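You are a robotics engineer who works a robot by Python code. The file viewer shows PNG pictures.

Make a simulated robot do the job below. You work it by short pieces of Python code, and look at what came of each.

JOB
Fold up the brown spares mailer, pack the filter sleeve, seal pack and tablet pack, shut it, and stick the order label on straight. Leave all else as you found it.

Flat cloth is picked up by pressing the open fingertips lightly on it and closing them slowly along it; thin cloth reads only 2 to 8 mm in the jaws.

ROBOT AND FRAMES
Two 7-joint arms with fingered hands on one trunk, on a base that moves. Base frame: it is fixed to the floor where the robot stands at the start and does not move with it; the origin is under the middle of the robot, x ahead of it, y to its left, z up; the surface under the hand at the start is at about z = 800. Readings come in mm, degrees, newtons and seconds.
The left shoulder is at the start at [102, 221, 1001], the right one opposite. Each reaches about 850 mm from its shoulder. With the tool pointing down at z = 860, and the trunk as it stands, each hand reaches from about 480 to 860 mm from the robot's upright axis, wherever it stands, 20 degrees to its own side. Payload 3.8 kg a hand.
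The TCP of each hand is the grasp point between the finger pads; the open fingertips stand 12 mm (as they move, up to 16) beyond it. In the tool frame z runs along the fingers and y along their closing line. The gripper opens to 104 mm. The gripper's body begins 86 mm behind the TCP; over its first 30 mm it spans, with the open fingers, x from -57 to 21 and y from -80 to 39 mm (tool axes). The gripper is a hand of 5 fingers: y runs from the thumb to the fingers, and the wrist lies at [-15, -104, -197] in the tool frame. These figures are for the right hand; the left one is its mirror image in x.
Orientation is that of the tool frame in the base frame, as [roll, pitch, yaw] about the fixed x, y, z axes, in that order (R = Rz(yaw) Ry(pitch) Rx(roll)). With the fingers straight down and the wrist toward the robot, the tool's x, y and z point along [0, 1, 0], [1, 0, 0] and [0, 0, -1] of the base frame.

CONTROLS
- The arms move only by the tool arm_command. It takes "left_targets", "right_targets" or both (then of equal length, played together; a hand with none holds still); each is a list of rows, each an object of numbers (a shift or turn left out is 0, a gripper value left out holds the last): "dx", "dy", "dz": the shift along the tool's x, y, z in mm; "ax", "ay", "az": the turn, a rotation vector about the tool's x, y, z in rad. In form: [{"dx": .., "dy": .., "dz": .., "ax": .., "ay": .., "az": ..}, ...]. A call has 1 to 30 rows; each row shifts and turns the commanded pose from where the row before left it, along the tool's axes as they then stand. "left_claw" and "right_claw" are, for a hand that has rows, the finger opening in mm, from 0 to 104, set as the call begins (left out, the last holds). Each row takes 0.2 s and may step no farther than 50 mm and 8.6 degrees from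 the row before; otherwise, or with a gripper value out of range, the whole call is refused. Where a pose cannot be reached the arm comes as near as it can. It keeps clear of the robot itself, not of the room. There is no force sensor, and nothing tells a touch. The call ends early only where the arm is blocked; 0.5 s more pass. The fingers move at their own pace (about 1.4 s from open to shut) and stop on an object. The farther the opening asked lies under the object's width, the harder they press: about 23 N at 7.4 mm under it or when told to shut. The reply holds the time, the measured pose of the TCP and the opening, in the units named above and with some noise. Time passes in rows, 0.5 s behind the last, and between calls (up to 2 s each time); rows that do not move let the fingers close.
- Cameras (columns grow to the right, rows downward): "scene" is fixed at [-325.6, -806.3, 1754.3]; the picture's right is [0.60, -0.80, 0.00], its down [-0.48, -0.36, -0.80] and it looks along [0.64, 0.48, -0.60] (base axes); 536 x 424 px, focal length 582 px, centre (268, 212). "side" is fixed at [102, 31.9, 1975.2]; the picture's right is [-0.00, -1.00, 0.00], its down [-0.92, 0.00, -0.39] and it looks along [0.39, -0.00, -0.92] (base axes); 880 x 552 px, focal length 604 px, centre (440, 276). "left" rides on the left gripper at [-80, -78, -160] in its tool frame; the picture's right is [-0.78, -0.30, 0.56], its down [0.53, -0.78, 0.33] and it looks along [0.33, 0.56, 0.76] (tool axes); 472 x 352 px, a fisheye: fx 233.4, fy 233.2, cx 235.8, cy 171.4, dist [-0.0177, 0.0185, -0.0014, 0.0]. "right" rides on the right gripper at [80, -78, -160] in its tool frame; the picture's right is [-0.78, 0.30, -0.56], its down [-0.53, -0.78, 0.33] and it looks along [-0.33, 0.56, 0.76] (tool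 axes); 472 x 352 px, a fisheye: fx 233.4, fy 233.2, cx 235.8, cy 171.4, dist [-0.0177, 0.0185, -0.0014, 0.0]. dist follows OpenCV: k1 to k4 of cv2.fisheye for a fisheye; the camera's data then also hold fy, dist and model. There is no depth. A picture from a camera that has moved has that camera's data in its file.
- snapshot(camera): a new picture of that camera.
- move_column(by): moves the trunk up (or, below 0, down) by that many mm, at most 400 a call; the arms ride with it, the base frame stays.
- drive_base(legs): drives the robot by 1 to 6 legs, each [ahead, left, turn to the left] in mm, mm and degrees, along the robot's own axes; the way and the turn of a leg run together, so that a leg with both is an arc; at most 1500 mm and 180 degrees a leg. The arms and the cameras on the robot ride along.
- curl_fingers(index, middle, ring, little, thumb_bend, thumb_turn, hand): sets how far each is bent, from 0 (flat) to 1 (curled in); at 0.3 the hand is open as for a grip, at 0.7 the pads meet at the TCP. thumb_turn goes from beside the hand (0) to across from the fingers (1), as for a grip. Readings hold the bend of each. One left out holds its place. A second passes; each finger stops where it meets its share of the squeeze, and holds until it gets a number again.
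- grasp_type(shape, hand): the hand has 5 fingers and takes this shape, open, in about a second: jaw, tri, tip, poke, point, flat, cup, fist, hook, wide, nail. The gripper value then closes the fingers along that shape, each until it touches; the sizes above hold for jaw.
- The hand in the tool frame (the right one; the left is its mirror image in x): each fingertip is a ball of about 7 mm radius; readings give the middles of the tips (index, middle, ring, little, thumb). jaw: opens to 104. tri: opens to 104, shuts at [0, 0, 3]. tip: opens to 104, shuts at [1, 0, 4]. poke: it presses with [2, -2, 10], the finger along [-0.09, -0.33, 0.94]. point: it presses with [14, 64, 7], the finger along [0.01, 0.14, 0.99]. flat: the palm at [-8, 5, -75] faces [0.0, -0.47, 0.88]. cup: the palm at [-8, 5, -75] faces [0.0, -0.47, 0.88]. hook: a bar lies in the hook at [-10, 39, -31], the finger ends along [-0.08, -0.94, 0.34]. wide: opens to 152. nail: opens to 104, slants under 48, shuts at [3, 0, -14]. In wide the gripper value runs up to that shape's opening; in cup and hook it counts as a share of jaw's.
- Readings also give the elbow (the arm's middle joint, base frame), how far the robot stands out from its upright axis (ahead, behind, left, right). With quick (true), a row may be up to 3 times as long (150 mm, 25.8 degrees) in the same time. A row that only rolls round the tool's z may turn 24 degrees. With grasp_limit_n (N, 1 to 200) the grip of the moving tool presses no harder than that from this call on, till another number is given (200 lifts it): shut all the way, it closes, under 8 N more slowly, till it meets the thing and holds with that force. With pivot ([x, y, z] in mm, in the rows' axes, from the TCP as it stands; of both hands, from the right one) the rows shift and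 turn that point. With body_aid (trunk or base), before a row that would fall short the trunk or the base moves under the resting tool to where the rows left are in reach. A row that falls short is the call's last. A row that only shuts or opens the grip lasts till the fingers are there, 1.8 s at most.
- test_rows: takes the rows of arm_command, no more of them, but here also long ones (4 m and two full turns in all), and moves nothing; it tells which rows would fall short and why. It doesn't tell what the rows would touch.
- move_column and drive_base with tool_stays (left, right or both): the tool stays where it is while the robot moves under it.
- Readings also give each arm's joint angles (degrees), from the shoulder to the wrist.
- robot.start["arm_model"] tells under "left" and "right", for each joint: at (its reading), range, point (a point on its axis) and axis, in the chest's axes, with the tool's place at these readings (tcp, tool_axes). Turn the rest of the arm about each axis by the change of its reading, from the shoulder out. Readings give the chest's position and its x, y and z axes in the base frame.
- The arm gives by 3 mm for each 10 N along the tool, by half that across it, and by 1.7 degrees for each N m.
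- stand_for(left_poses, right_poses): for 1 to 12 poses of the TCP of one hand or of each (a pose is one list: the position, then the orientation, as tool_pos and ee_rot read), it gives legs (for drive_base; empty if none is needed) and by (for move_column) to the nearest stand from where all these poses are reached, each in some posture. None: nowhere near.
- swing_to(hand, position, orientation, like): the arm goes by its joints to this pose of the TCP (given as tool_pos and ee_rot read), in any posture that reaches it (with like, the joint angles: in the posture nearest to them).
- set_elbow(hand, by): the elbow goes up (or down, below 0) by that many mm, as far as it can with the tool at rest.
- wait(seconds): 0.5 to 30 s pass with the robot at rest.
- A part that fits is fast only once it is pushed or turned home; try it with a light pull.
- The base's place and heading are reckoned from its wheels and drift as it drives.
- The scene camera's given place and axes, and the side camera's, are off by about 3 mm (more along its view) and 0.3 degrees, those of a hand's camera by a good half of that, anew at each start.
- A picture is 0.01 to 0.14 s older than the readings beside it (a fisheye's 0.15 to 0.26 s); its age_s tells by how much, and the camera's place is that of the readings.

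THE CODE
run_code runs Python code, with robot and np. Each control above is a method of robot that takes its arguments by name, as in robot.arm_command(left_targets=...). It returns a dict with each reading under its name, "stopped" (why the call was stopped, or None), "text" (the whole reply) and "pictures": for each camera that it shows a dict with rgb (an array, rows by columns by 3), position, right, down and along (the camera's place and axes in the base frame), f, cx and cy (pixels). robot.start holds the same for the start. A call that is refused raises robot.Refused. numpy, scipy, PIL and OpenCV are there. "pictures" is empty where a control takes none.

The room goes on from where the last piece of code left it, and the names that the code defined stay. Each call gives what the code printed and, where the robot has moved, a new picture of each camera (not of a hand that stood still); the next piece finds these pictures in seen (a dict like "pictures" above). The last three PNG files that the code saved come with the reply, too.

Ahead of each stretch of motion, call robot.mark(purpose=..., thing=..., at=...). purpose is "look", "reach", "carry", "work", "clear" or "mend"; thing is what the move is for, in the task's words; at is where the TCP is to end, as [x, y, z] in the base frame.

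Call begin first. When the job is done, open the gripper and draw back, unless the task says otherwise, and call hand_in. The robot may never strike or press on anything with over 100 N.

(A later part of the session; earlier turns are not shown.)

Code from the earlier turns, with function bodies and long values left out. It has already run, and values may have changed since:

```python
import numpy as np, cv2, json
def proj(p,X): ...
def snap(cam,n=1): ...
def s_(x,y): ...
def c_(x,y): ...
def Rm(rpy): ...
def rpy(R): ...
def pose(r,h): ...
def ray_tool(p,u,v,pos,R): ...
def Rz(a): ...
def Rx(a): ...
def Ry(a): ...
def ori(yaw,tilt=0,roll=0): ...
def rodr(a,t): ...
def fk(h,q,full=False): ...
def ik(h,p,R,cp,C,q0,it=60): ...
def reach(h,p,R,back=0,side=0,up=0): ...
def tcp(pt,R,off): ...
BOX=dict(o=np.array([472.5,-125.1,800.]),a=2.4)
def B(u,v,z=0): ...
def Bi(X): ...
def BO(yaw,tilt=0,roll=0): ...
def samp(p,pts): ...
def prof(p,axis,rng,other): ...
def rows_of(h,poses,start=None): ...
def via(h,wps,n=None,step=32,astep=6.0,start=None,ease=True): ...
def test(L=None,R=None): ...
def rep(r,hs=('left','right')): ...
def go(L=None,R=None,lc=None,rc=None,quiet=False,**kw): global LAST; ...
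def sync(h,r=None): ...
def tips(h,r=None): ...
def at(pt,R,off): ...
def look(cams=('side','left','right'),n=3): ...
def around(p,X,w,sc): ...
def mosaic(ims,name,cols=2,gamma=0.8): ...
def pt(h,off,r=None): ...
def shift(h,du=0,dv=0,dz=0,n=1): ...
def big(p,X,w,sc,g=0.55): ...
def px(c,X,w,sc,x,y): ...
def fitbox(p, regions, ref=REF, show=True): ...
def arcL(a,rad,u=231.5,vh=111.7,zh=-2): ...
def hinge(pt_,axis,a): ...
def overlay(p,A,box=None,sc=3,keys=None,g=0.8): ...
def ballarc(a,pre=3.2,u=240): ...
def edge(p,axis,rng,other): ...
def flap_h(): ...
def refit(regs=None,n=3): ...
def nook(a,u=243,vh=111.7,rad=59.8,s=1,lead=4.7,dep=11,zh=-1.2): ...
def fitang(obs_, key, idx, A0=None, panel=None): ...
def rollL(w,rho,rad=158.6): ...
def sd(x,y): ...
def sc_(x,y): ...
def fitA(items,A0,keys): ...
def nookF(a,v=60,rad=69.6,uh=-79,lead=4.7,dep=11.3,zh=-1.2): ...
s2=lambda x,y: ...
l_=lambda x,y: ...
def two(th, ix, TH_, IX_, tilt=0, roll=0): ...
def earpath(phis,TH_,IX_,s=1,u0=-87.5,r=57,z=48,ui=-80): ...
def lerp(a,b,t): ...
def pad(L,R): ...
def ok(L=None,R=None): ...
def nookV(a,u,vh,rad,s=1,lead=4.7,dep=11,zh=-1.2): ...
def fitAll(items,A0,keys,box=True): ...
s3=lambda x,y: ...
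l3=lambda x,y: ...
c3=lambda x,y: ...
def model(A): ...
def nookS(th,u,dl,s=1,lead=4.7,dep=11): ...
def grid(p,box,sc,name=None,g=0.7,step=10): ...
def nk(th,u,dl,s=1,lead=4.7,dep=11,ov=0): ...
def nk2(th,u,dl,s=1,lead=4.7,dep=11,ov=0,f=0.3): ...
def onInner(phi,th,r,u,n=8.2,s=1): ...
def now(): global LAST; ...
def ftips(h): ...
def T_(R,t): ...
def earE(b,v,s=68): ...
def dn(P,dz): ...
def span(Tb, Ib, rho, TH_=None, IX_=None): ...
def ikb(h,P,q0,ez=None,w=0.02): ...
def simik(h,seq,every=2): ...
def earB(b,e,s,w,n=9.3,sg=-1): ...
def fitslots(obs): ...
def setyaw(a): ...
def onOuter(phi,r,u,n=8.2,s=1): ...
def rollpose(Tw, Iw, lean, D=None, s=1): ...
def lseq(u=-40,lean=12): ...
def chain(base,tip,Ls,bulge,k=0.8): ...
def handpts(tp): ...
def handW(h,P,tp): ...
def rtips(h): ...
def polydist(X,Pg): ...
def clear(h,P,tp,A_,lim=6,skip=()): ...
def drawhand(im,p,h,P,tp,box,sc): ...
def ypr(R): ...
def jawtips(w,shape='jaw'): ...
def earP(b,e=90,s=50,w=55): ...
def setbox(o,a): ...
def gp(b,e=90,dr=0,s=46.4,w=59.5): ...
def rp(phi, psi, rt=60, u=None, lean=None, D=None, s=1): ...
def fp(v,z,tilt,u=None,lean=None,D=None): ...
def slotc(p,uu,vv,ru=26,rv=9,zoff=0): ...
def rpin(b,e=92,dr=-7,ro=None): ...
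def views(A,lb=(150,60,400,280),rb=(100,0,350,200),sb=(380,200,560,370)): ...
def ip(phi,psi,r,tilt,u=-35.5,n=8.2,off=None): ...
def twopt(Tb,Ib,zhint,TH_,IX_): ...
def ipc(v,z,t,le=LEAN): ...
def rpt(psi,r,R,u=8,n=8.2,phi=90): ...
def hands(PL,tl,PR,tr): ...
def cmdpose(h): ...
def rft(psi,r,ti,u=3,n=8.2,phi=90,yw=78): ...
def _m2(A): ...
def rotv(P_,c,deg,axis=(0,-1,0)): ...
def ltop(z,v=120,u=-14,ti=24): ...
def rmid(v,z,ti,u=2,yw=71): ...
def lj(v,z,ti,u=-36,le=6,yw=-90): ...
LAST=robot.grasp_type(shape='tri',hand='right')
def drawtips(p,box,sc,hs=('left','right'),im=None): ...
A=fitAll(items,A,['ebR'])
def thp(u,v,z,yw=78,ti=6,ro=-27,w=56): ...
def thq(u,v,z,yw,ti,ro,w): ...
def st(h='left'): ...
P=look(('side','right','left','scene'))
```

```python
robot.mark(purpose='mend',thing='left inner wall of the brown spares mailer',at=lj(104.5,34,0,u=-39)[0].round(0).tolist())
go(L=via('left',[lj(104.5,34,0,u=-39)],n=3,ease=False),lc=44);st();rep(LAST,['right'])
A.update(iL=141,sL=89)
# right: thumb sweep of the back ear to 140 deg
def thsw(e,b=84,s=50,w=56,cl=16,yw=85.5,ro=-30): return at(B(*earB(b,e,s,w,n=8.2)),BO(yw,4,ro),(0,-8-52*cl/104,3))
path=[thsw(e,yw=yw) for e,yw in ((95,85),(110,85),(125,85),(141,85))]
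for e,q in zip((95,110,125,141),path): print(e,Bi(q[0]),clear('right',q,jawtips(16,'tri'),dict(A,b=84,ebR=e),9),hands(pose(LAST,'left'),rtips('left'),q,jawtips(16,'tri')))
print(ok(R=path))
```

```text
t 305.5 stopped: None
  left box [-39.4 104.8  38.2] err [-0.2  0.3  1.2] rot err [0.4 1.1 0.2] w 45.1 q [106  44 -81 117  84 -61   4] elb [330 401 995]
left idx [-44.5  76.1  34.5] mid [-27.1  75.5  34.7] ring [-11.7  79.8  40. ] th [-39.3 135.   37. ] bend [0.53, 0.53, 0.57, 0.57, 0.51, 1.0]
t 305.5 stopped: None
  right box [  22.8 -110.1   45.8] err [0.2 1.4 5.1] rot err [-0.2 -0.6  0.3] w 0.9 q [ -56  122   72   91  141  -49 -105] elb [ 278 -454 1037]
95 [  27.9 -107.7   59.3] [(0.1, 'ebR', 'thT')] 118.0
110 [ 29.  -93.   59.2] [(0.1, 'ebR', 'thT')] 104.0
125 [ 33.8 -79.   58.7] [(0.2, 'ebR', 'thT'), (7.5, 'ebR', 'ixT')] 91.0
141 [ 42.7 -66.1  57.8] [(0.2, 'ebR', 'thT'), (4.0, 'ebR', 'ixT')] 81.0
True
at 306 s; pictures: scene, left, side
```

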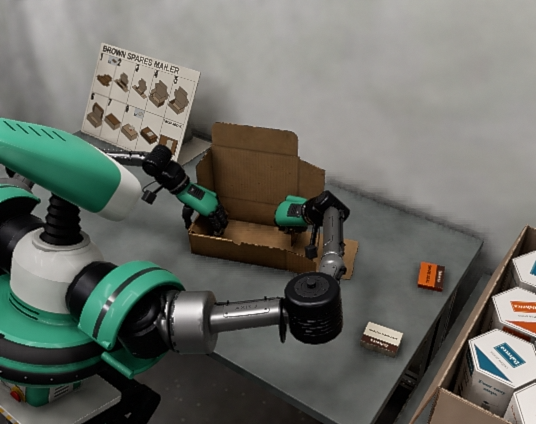

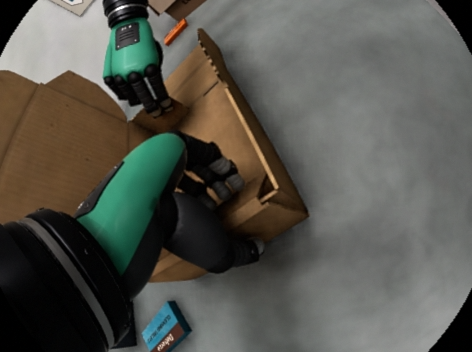

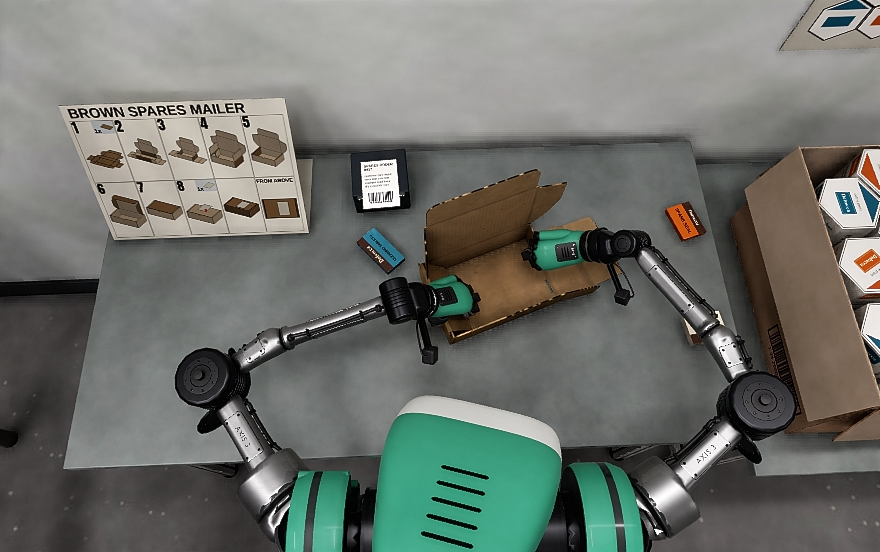

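```python
GV=np.array([-2.5,70,-3.])
def edgeP(b,e,w,up=5.): 
    X=earB(b,e,69,w,0);X[2]+=-1.15+up;return X
def span(b,e,w,yw,ti,up=5.,gv=None): return at(B(*edgeP(b,e,w,up)),BO(yw,ti,0),GV if gv is None else gv)
hov=span(82,50,44,-5,-4,up=35);hov=(hov[0]+Rz(BOX['a'])@np.array([-8,0,0]),hov[1])
W0=rpin(83,88,0)
W1=thp(42,-172,62,yw=80,ro=-27);W2=thp(25,-180,112,yw=66,ro=-20)
Rs=via('right',[W1,W2,hov],start=W0,astep=7.5)
A.update(b=82,ebR=50,l=-1)
print(len(Rs),[clear('right',q,jawtips(56,'tri'),A,6)[:1] for q in Rs],Bi(hov[0]))
print(ok(R=[W0]+Rs))
```

```text
15 [[(-6.5, 'ebR', 'thT')], [(2.2, 'ebR', 'thT')], [], [], [], [], [], [], [], [], [], [], [], [], []] [ -22.3 -140.   108.8]
True
at 306 s; pictures: scene, side
```

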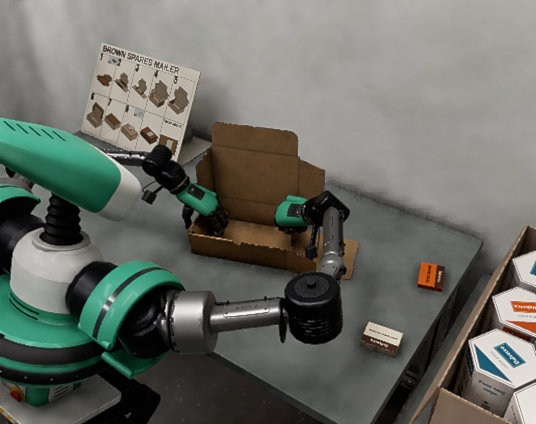

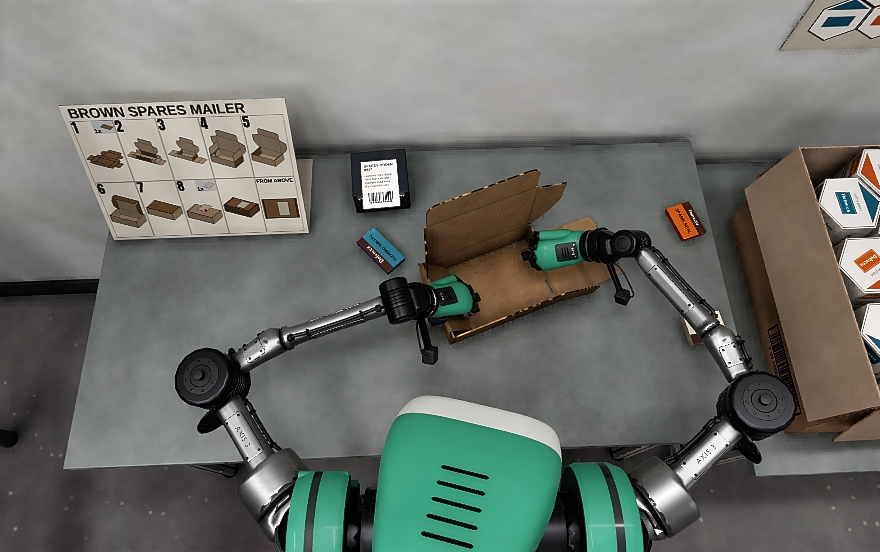

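```python
robot.mark(purpose='mend',thing='front and back walls of the brown spares mailer',at=hov[0].round(0).tolist())
go(R=[rpin(88,90,-3),W0],quiet=True)
go(R=Rs,rc=56)
LAST=robot.grasp_type(shape='wide',hand='right');rep(LAST);print(rtips('right'),tips('right'));st()
P=look(('side','right','left','scene'),4)
mosaic([overlay(P['right'],A,(130,60,380,280),3.6,keys=['ebR','b','slotR','f','efR']),overlay(P['side'],A,(400,130,640,360),3.5)],'a.png',gamma=0.9)
```

```text
t 310.4 stopped: None
  right box [ -21.3 -137.9  110.8] err [0.2 2.3 2. ] rot err [-0.6 -0.1  0.5] w 56.9 q [-13 135  34 103 112 -46  24] elb [ 238 -415 1177]
t 311.3 stopped: None
  left box [-40.1 102.5  36.5] err [ 0.  -2.1 -0.5] rot err [0.3 1.1 0.1] w 43.9 q [106  44 -81 117  84 -61   4] elb [331 406 995]
  right box [ -21.4 -138.1  110.6] err [0.2 2.1 1.8] rot err [-0.6 -0.1  0.6] w 148.6 q [-13 135  35 103 112 -46  24] elb [ 238 -415 1177]
[[  5.5  82.4 -14.6]
 [-11.   80.7 -11. ]
 [-29.5  73.1 -12. ]
 [-46.6  69.9 -29. ]
 [ -1.2 -81.8 -13.1]] [[  62.  -138.9  119.2]
 [  58.8 -155.2  115.9]
 [  49.9 -173.1  117.7]
 [  46.7 -189.8  135. ]
 [-101.9 -133.   129.5]]
left idx [-46.9  73.4  32.5] mid [-27.9  73.2  33. ] ring [-12.4  77.4  38.4] th [-39.7 131.7  34. ] bend [0.54, 0.53, 0.57, 0.57, 0.53, 1.0]
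at 311 s; pictures: scene, right, side, a.png
```

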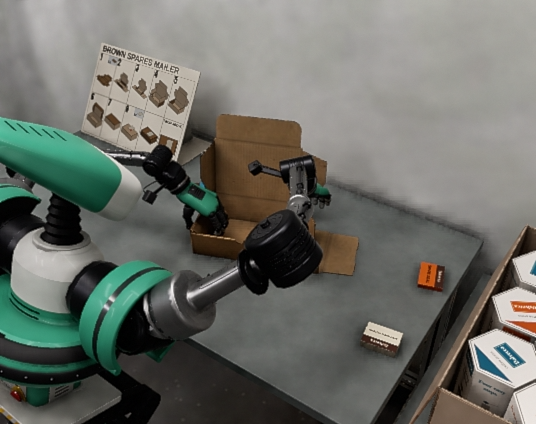

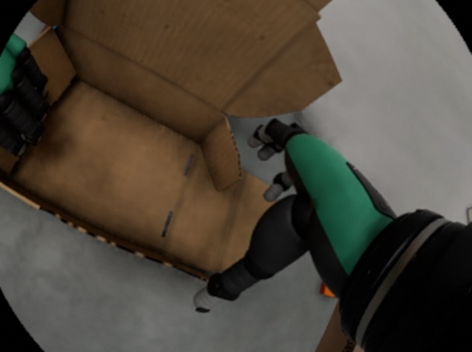

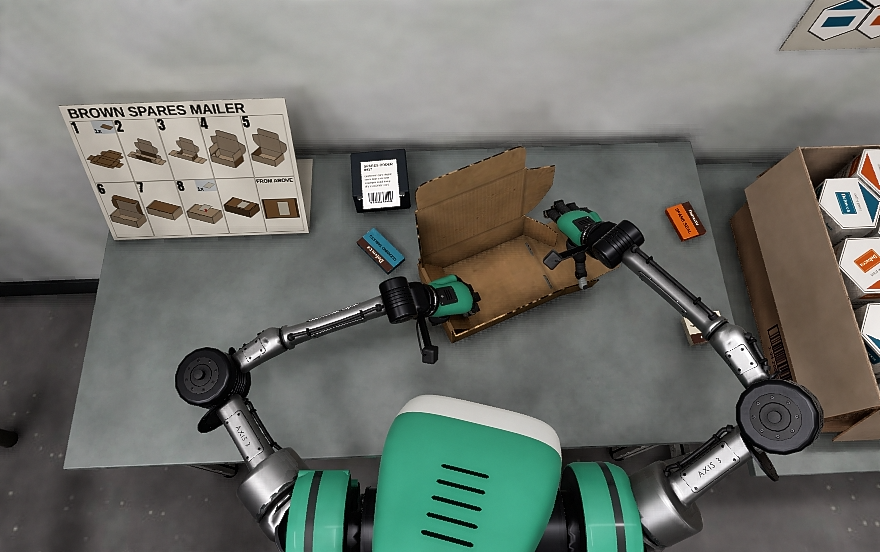

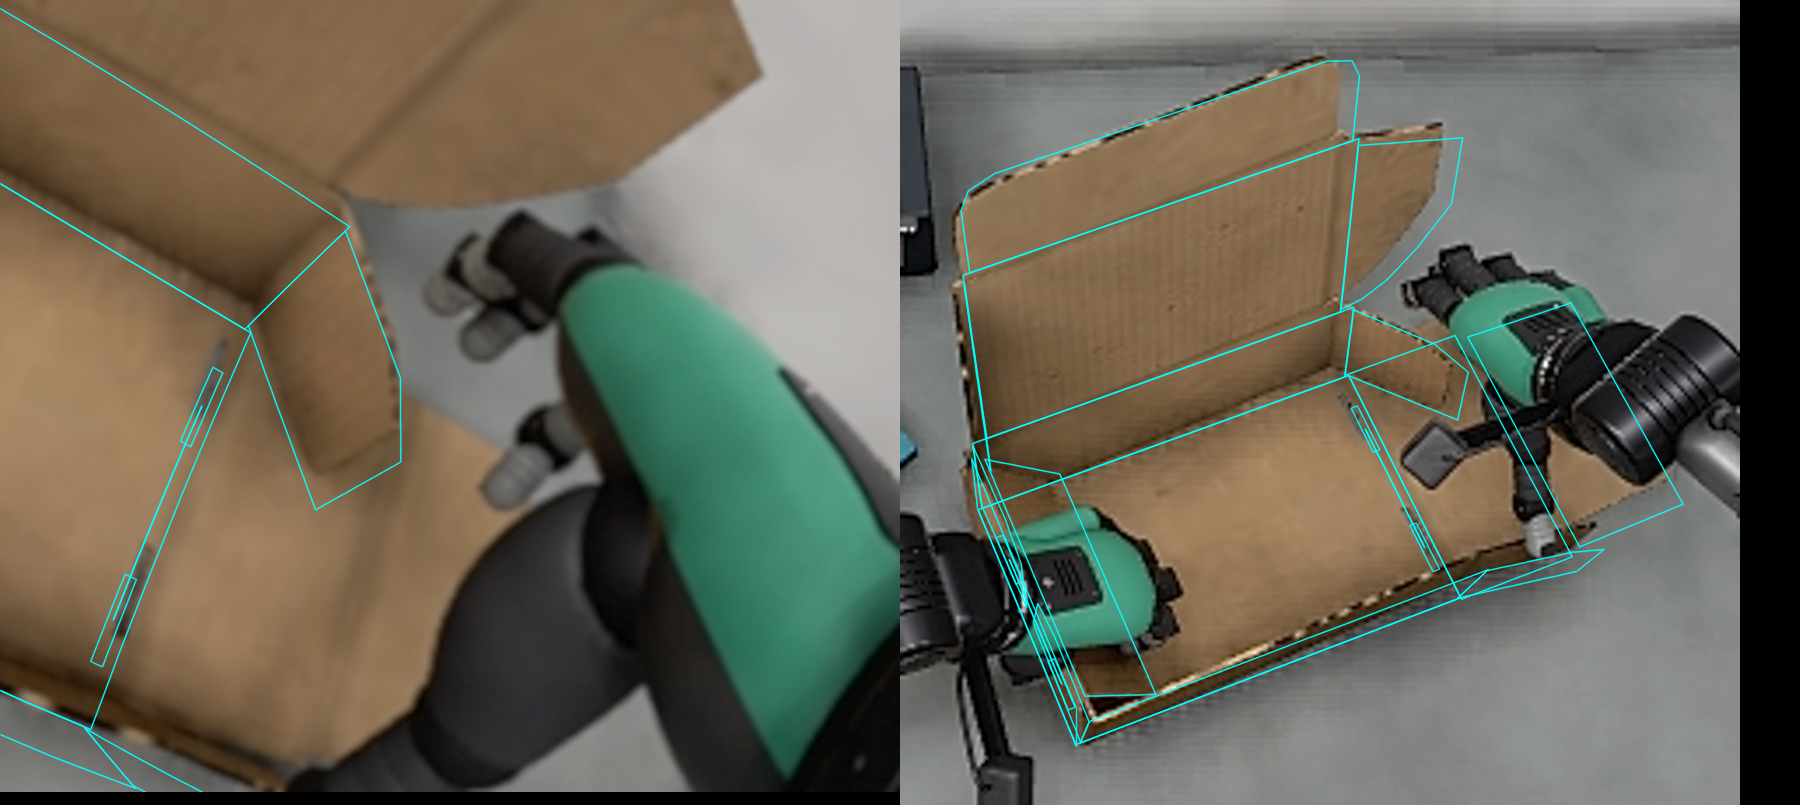

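```python
P=look(('side','right'),8)
mosaic([grid(P['right'],(150,90,290,250),6,g=0.75),grid(P['side'],(510,200,610,305),9,g=0.75),grid(P['side'],(405,260,505,350),9,g=0.75)],'a.png',gamma=1,cols=2)
print([slotc(P['side'],uu+7,-117) for uu in (-42,42)],[slotc(P['right'],uu+8,-117,rv=12) for uu in (-42,42)])
print(proj(P['right'],np.array([B(*t) for t in tips('right')])).round(1),proj(P['side'],np.array([B(*t) for t in tips('right')])).round(1))
```

```text
[(np.float64(-30.0), np.float64(-118.5), -27.8), (np.float64(51.0), np.float64(-114.5), -20.1)] [(np.float64(-30.5), np.float64(-120.5), -34.3), (np.float64(53.0), np.float64(-116.5), -19.4)]
[[258.8 133. ]
 [268.5 145.5]
 [280.9 161.1]
 [304.1 166.9]
 [203.1 312.5]] [[547.  214.7]
 [554.9 214.2]
 [565.1 214.5]
 [575.2 208.9]
 [583.  285.1]]
at 311 s; pictures: a.png
```

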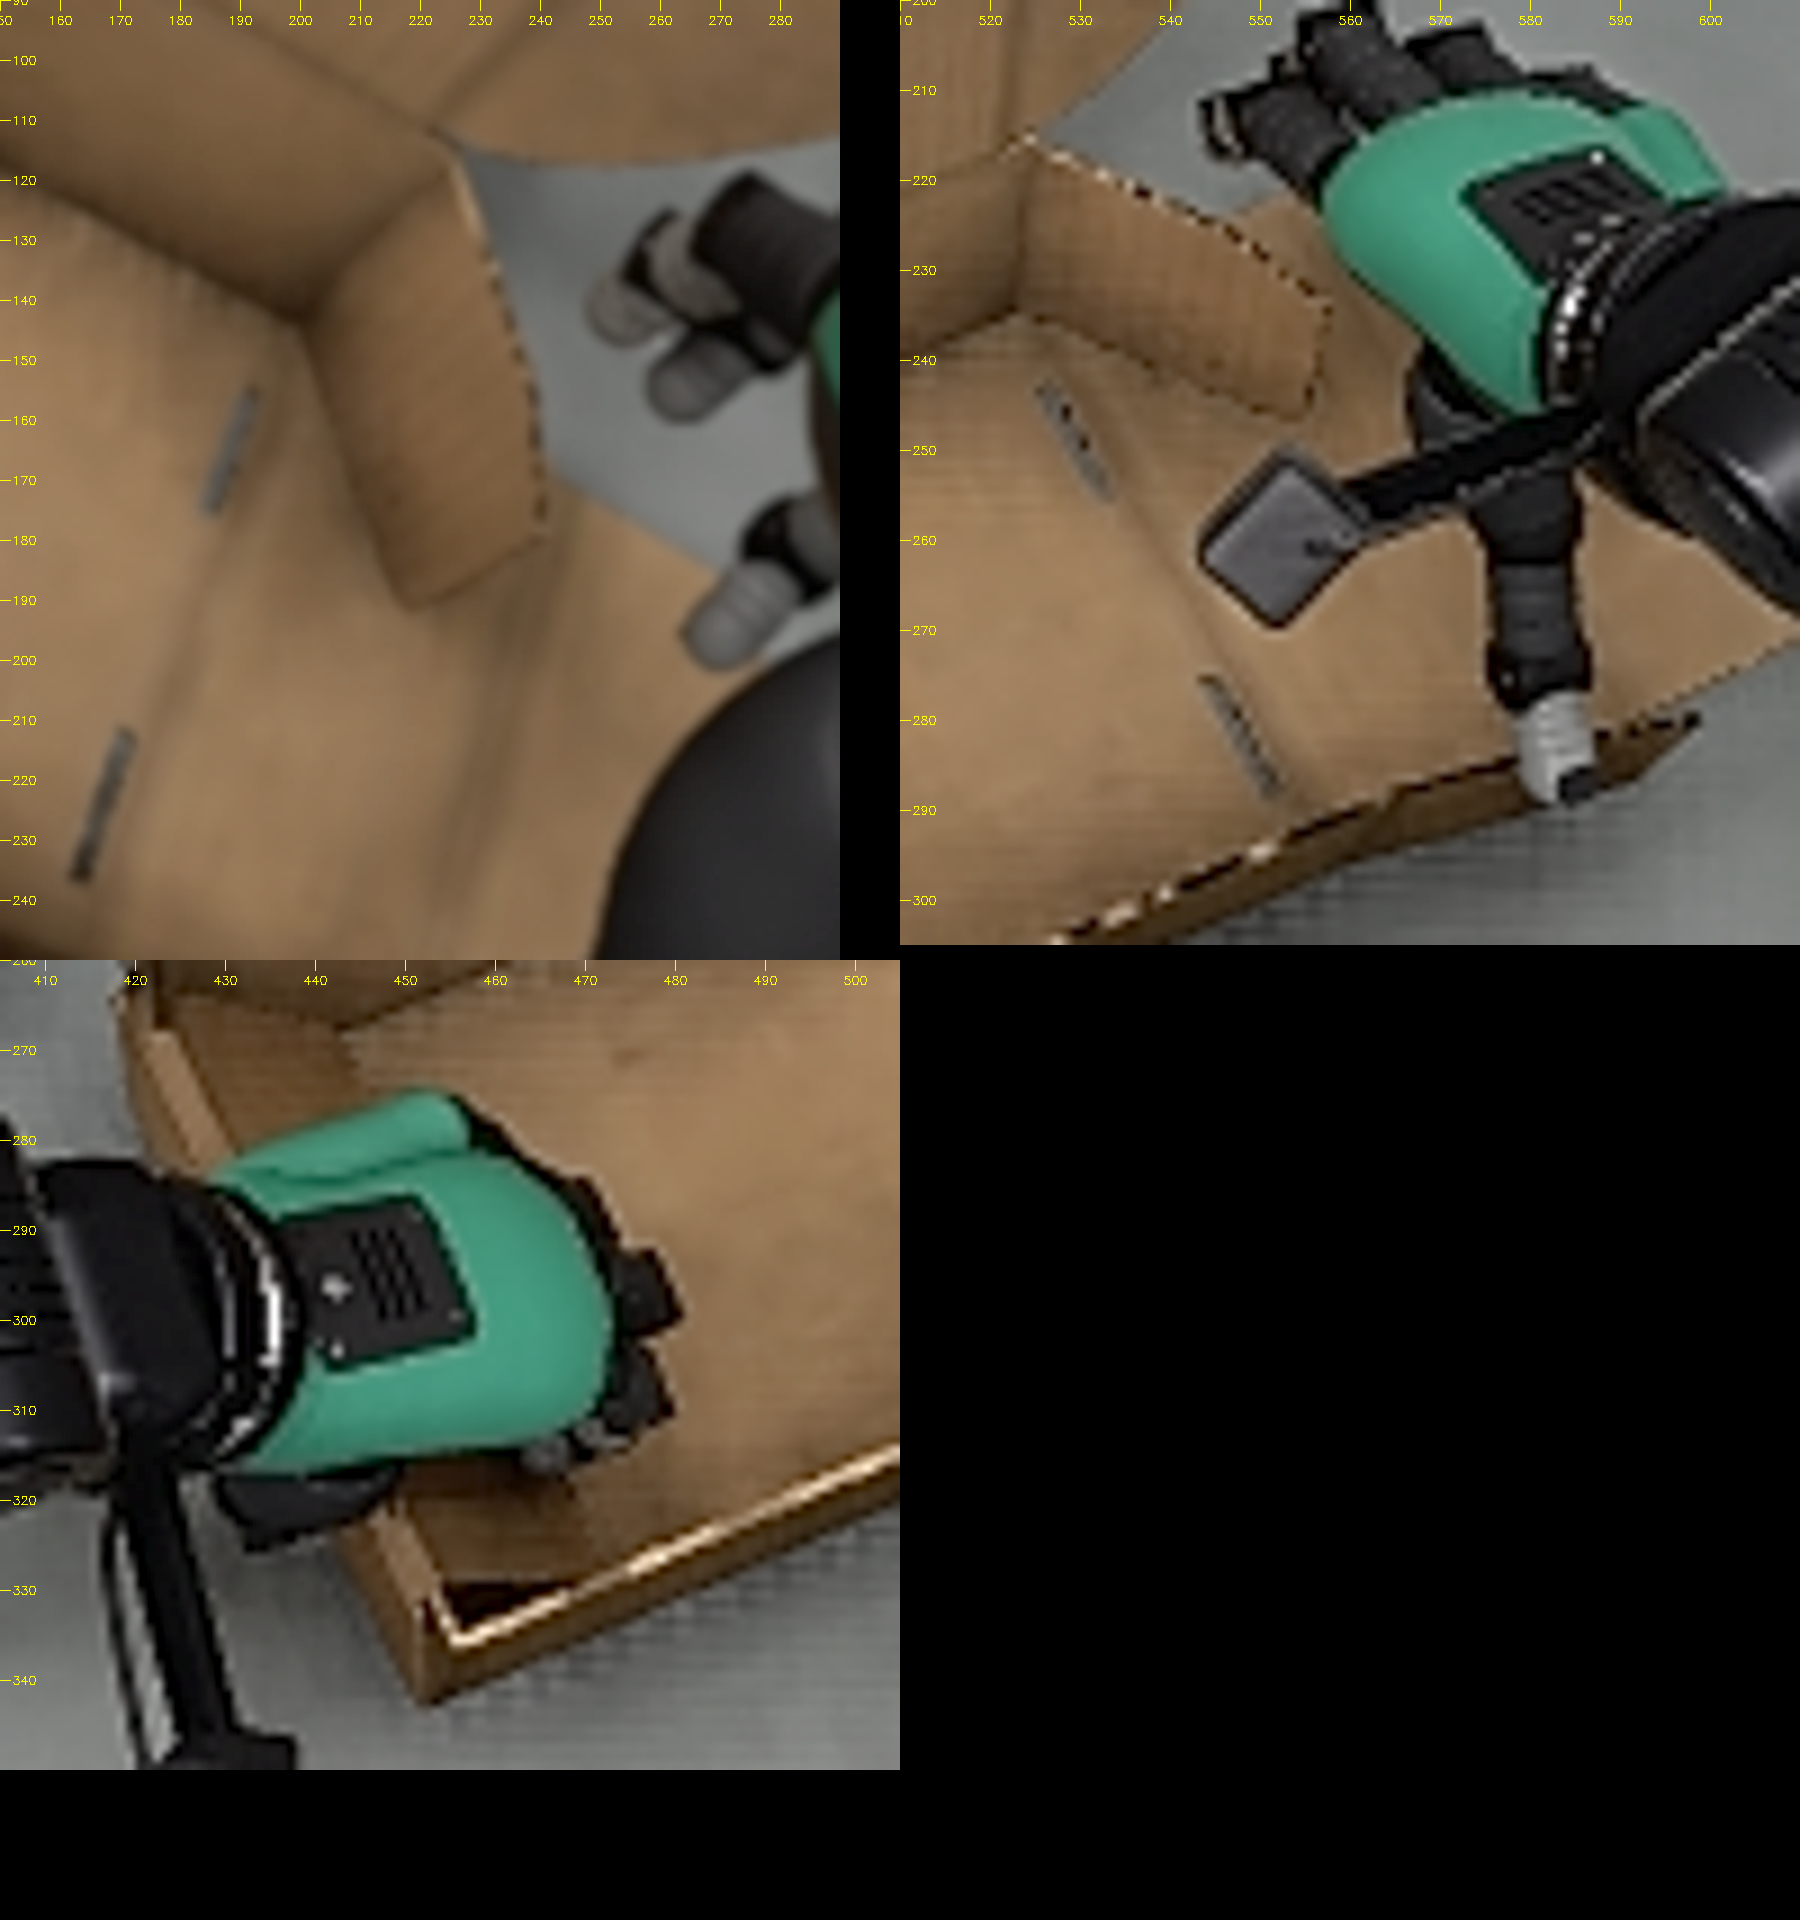

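```python
ps,pr=P['side'],P['right']
S_=[proj(ps,B(-30,-118.5,0))[0],proj(ps,B(51,-114.5,0))[0]];R2=[proj(pr,B(-30.5,-120.5,0))[0],proj(pr,B(53,-116.5,0))[0]]
items=[((ps,*S_[0]),'slotRc',0),((ps,*S_[1]),'slotRc',1),((pr,*R2[0]),'slotRc',0),((pr,*R2[1]),'slotRc',1),((ps,452.2,342.7),'sL',0),((ps,554.8,246.7),'ebR',1),((ps,558,233.8),'ebR',2),((ps,524,215.6),'ebR',4),
 ((pr,218.5,191.5),'ebR',1),((pr,240.7,179.5),'ebR',2),((pr,226.5,117.5),'ebR',4),((pr,238.5,153),'ebR',3),((ps,456,335.5),'f',2),((ps,598.7,279.7),'efR',2)]
print(model(A)['f'].round(0),model(A)['efR'].round(0))
A=fitAll(items,A,['b','ebR','f','efR'])
print(ftips('right'),tips('right'),tips('left'))
```

```text
[[ -79. -120.    0.]
 [ -89. -120.   73.]
 [ -89.  120.   73.]
 [ -79.  120.    0.]] [[ -79. -120.    3.]
 [ -90. -194.    2.]
 [ -97. -194.   53.]
 [ -96. -171.   67.]
 [ -89. -120.   70.]]
{'o': array([574.9, -72.9, 800. ]), 'a': np.float64(24.22933413786755)} {'dL': 76, 'b': 82.9, 'l': -1, 'f': 81.8, 'efL': 90, 'efR': -7.6, 'ebL': 90, 'iL': 141, 'sL': 89, 'ebR': 53.1} res [ 0.5  0.2 -0.2 -0.9 -1.  -0.3 -0.8 -0.6  0.1 -0.3  0.4 -0.3  0.1 -0.9  1.6 -0.6 -1.2  1.4 -0.4 -0.5 -0.8 -1.5  1.7  2.8  0.4 -0.2  0.8 -0.2]
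[[  49.2 -141.8  119. ]
 [  46.3 -158.   116. ]
 [  36.8 -176.8  116. ]
 [  31.6 -193.1  135. ]
 [-113.4 -127.8  129. ]] [[  49.7 -141.1  119.2]
 [  45.7 -157.3  115.9]
 [  36.  -174.7  117.7]
 [  31.9 -191.3  135. ]
 [-113.7 -127.3  129.5]] [[-48.8  76.2  32.5]
 [-29.8  75.   33. ]
 [-14.2  78.5  38.4]
 [ -1.4  76.5  51.8]
 [-38.8 134.1  34. ]]
at 311 s; pictures: scene, side
```

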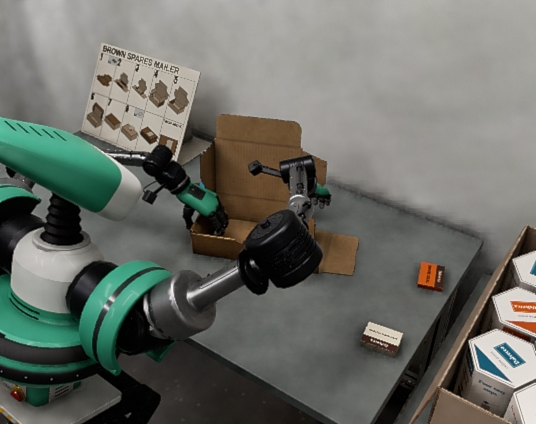

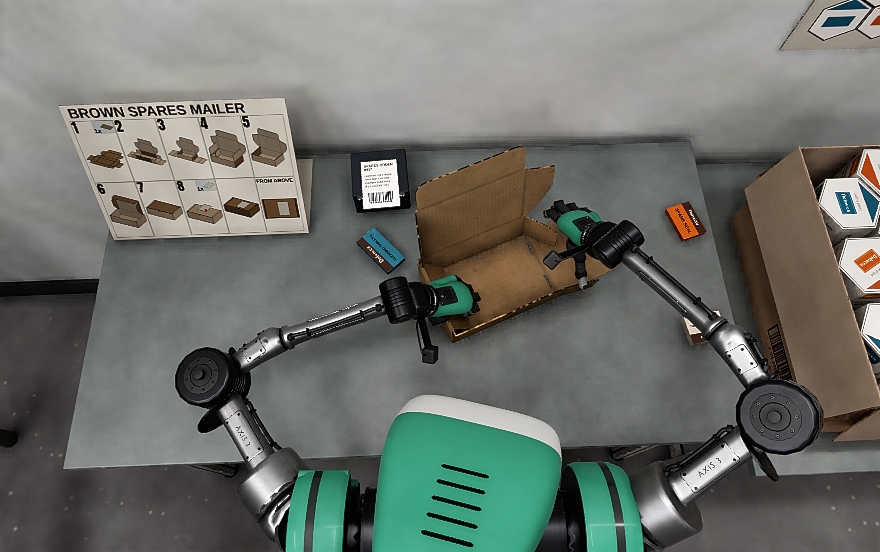

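```python
print(LAST['right_bend'])
GV=np.array([-3.0,75.5,-8.])
def span(b,e,w,yw,ti,up=5.,ro=0): return at(B(*edgeP(b,e,w,up)),BO(yw,ti,ro),GV)
WT=np.array([[5.7,76,-9],[-11,75,-6.5],[-29,69,-8],[-46,66,-25],[-1,-76,-8.]])
def wt(q): return np.array([Bi(q[0]+q[1]@t) for t in WT])
for ro in (-8,8):
    q=span(82.9,53.1,42,-5,-4,5,ro);print(ro,wt(q).round(1).tolist())
```

```text
[0.14, 0.18, 0.21, 0.13, 0.0, 1.0]
-8 [[55.4, -136.8, 76.2], [53.0, -153.6, 76.1], [45.7, -170.6, 80.5], [42.8, -184.9, 99.9], [-96.2, -130.4, 86.8]]
8 [[55.6, -137.1, 78.6], [52.8, -153.1, 73.9], [45.2, -170.6, 73.3], [41.6, -189.5, 88.0], [-96.2, -130.4, 87.3]]
at 311 s; pictures: none, as the robot has not moved
```

```python
q1=span(82.9,53.1,42,-5,-4,10,-9)
robot.mark(purpose='reach',thing='right back ear and front wall of the brown spares mailer',at=span(82.9,53.1,42,-5,-4,0,-9)[0].round(0).tolist())
go(R=via('right',[q1],n=4),rc=136);print(rtips('right'),tips('right'),edgeP(82.9,53.1,42,0))
P=look(('side','right','scene'),5)
im=overlay(P['right'],A,(190,90,310,210),7.5,keys=['ebR'])
mosaic([drawtips(P['right'],(190,90,310,210),7.5,['right'],im),drawtips(P['side'],(510,200,610,300),9,['right'])],'a.png',gamma=1)
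```

```text
t 312.7 stopped: None
  right box [ -20.1 -136.6   77.8] err [ 0.9  1.  -0.6] rot err [-0.5  0.1  0.5] w 136.0 q [-20 137  39 104  97 -47  30] elb [ 262 -406 1164]
[[  5.1  73.7  -8.8]
 [-10.6  75.2  -5.9]
 [-26.8  76.4  -9.9]
 [-43.6  72.5 -30.9]
 [ -0.6 -77.2  -7.4]] [[  54.3 -136.    80.2]
 [  54.5 -152.    79.8]
 [  55.  -167.5   86.3]
 [  51.8 -180.4  110. ]
 [ -96.2 -130.    90.9]] [  54.2 -145.5   71.5]
at 313 s; pictures: scene, right, side, a.png
```

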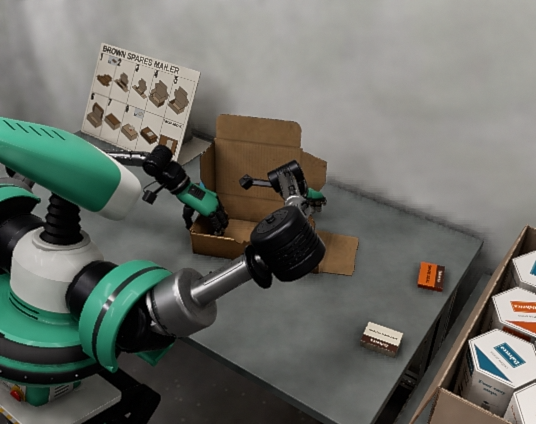

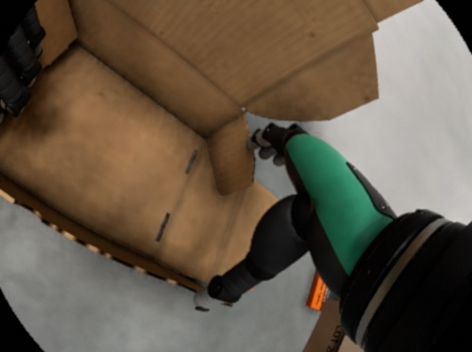

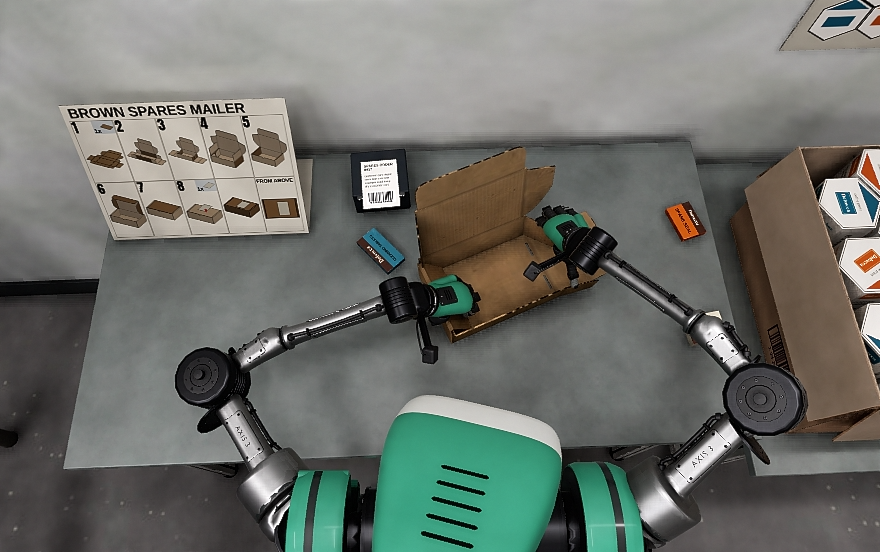

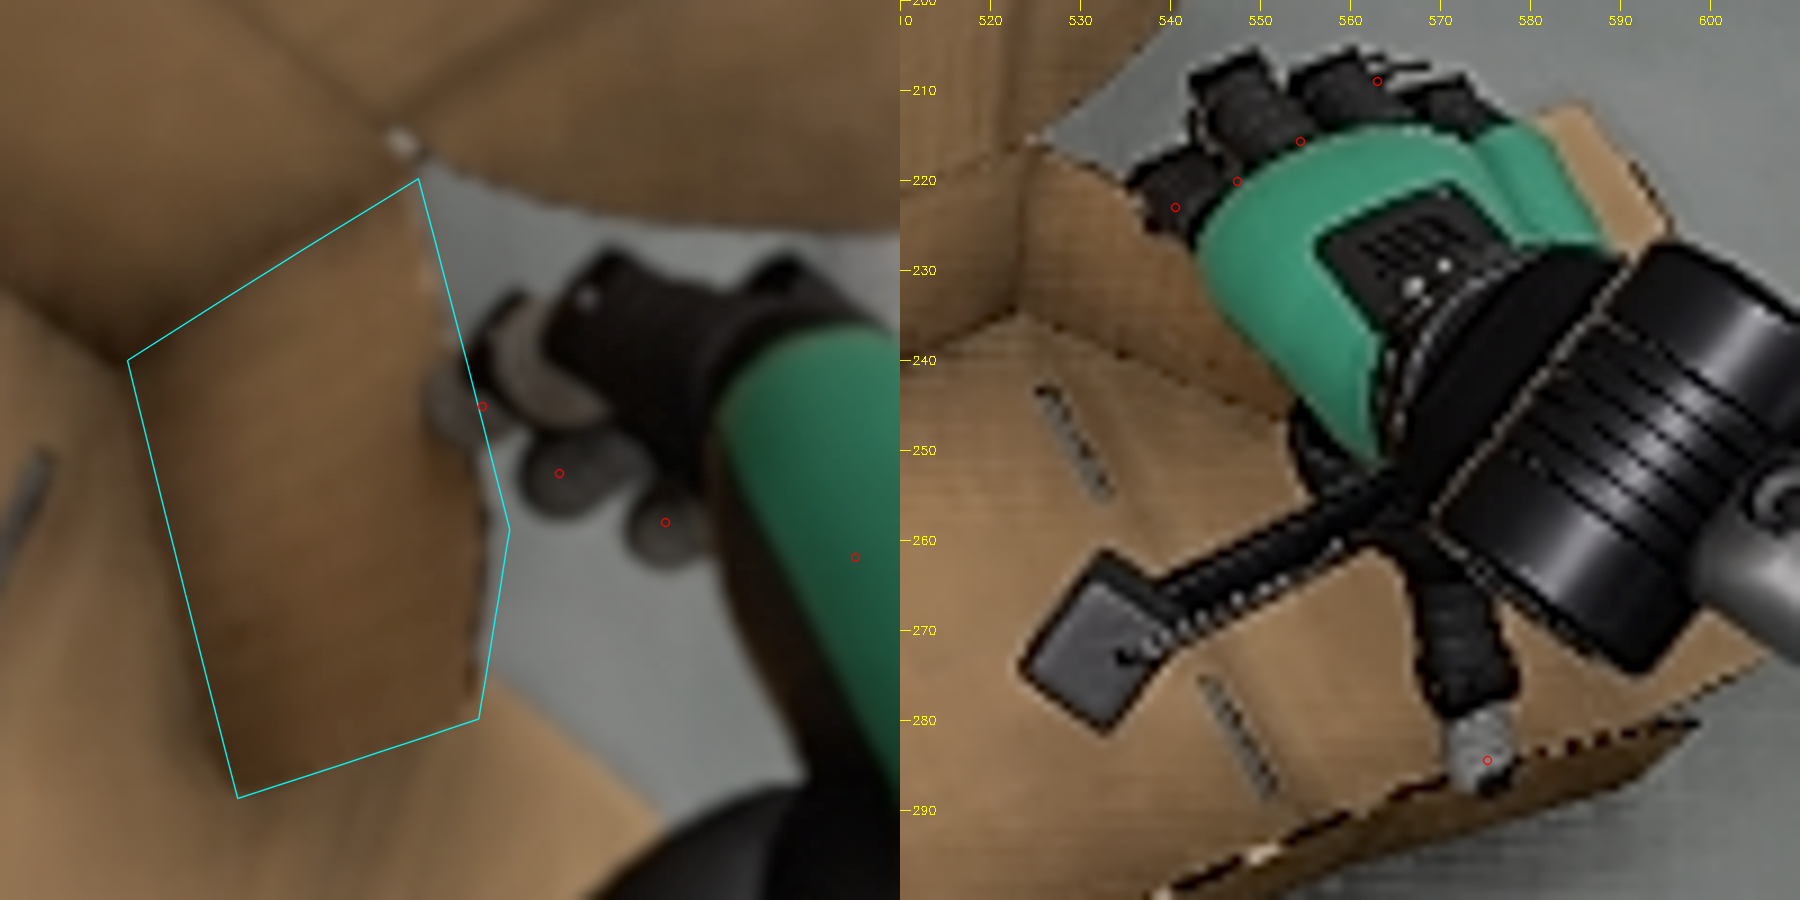

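```python
path=[span(82.9,54.5,43,-5,-4,3,-9),span(83,55,43,-5.5,-4,-2,-9),span(83.5,62,43,-9,-4,-3,-9),span(85,69,43,-13,-4,-3,-9),span(88,73,43,-16,-4,-3,-9),span(91,75,43,-18,-3,-3,-9)]
robot.mark(purpose='work',thing='back wall of the brown spares mailer',at=path[-1][0].round(0).tolist())
go(R=path);rep(LAST,['left']);print(tips('right'),edgeP(91,75,43,5));st()
A.update(b=90,ebR=75,l=-0.5)
P=look(('side','right','left','scene'),4)
views(A,lb=(150,60,400,280),rb=(130,60,380,330),sb=(400,130,640,360))
```

```text
t 314.4 stopped: None
  right box [ -32.3 -105.5   68.2] err [2.4 2.1 8.5] rot err [ 0.1 -2.3  0.3] w 137.4 q [-24 136  46 113  80 -56  59] elb [ 267 -408 1152]
t 314.4 stopped: None
  left box [-41.5 106.5  36.4] err [-1.5 -1.  -0.6] rot err [0.4 1.  0.2] w 44.0 q [106  44 -81 117  84 -61   4] elb [331 404 993]
[[  41.6 -122.1   75.5]
 [  35.8 -136.8   76. ]
 [  33.1 -152.5   81.3]
 [  25.6 -164.   104.8]
 [-105.5  -81.4   76.5]] [  36.3 -131.4   72.1]
left idx [-47.4  78.4  33.3] mid [-30.7  76.6  32.9] ring [-15.   80.2  38.3] th [-39.7 135.7  33.9] bend [0.54, 0.53, 0.57, 0.57, 0.54, 1.0]
at 314 s; pictures: scene, right, side, a.png
```

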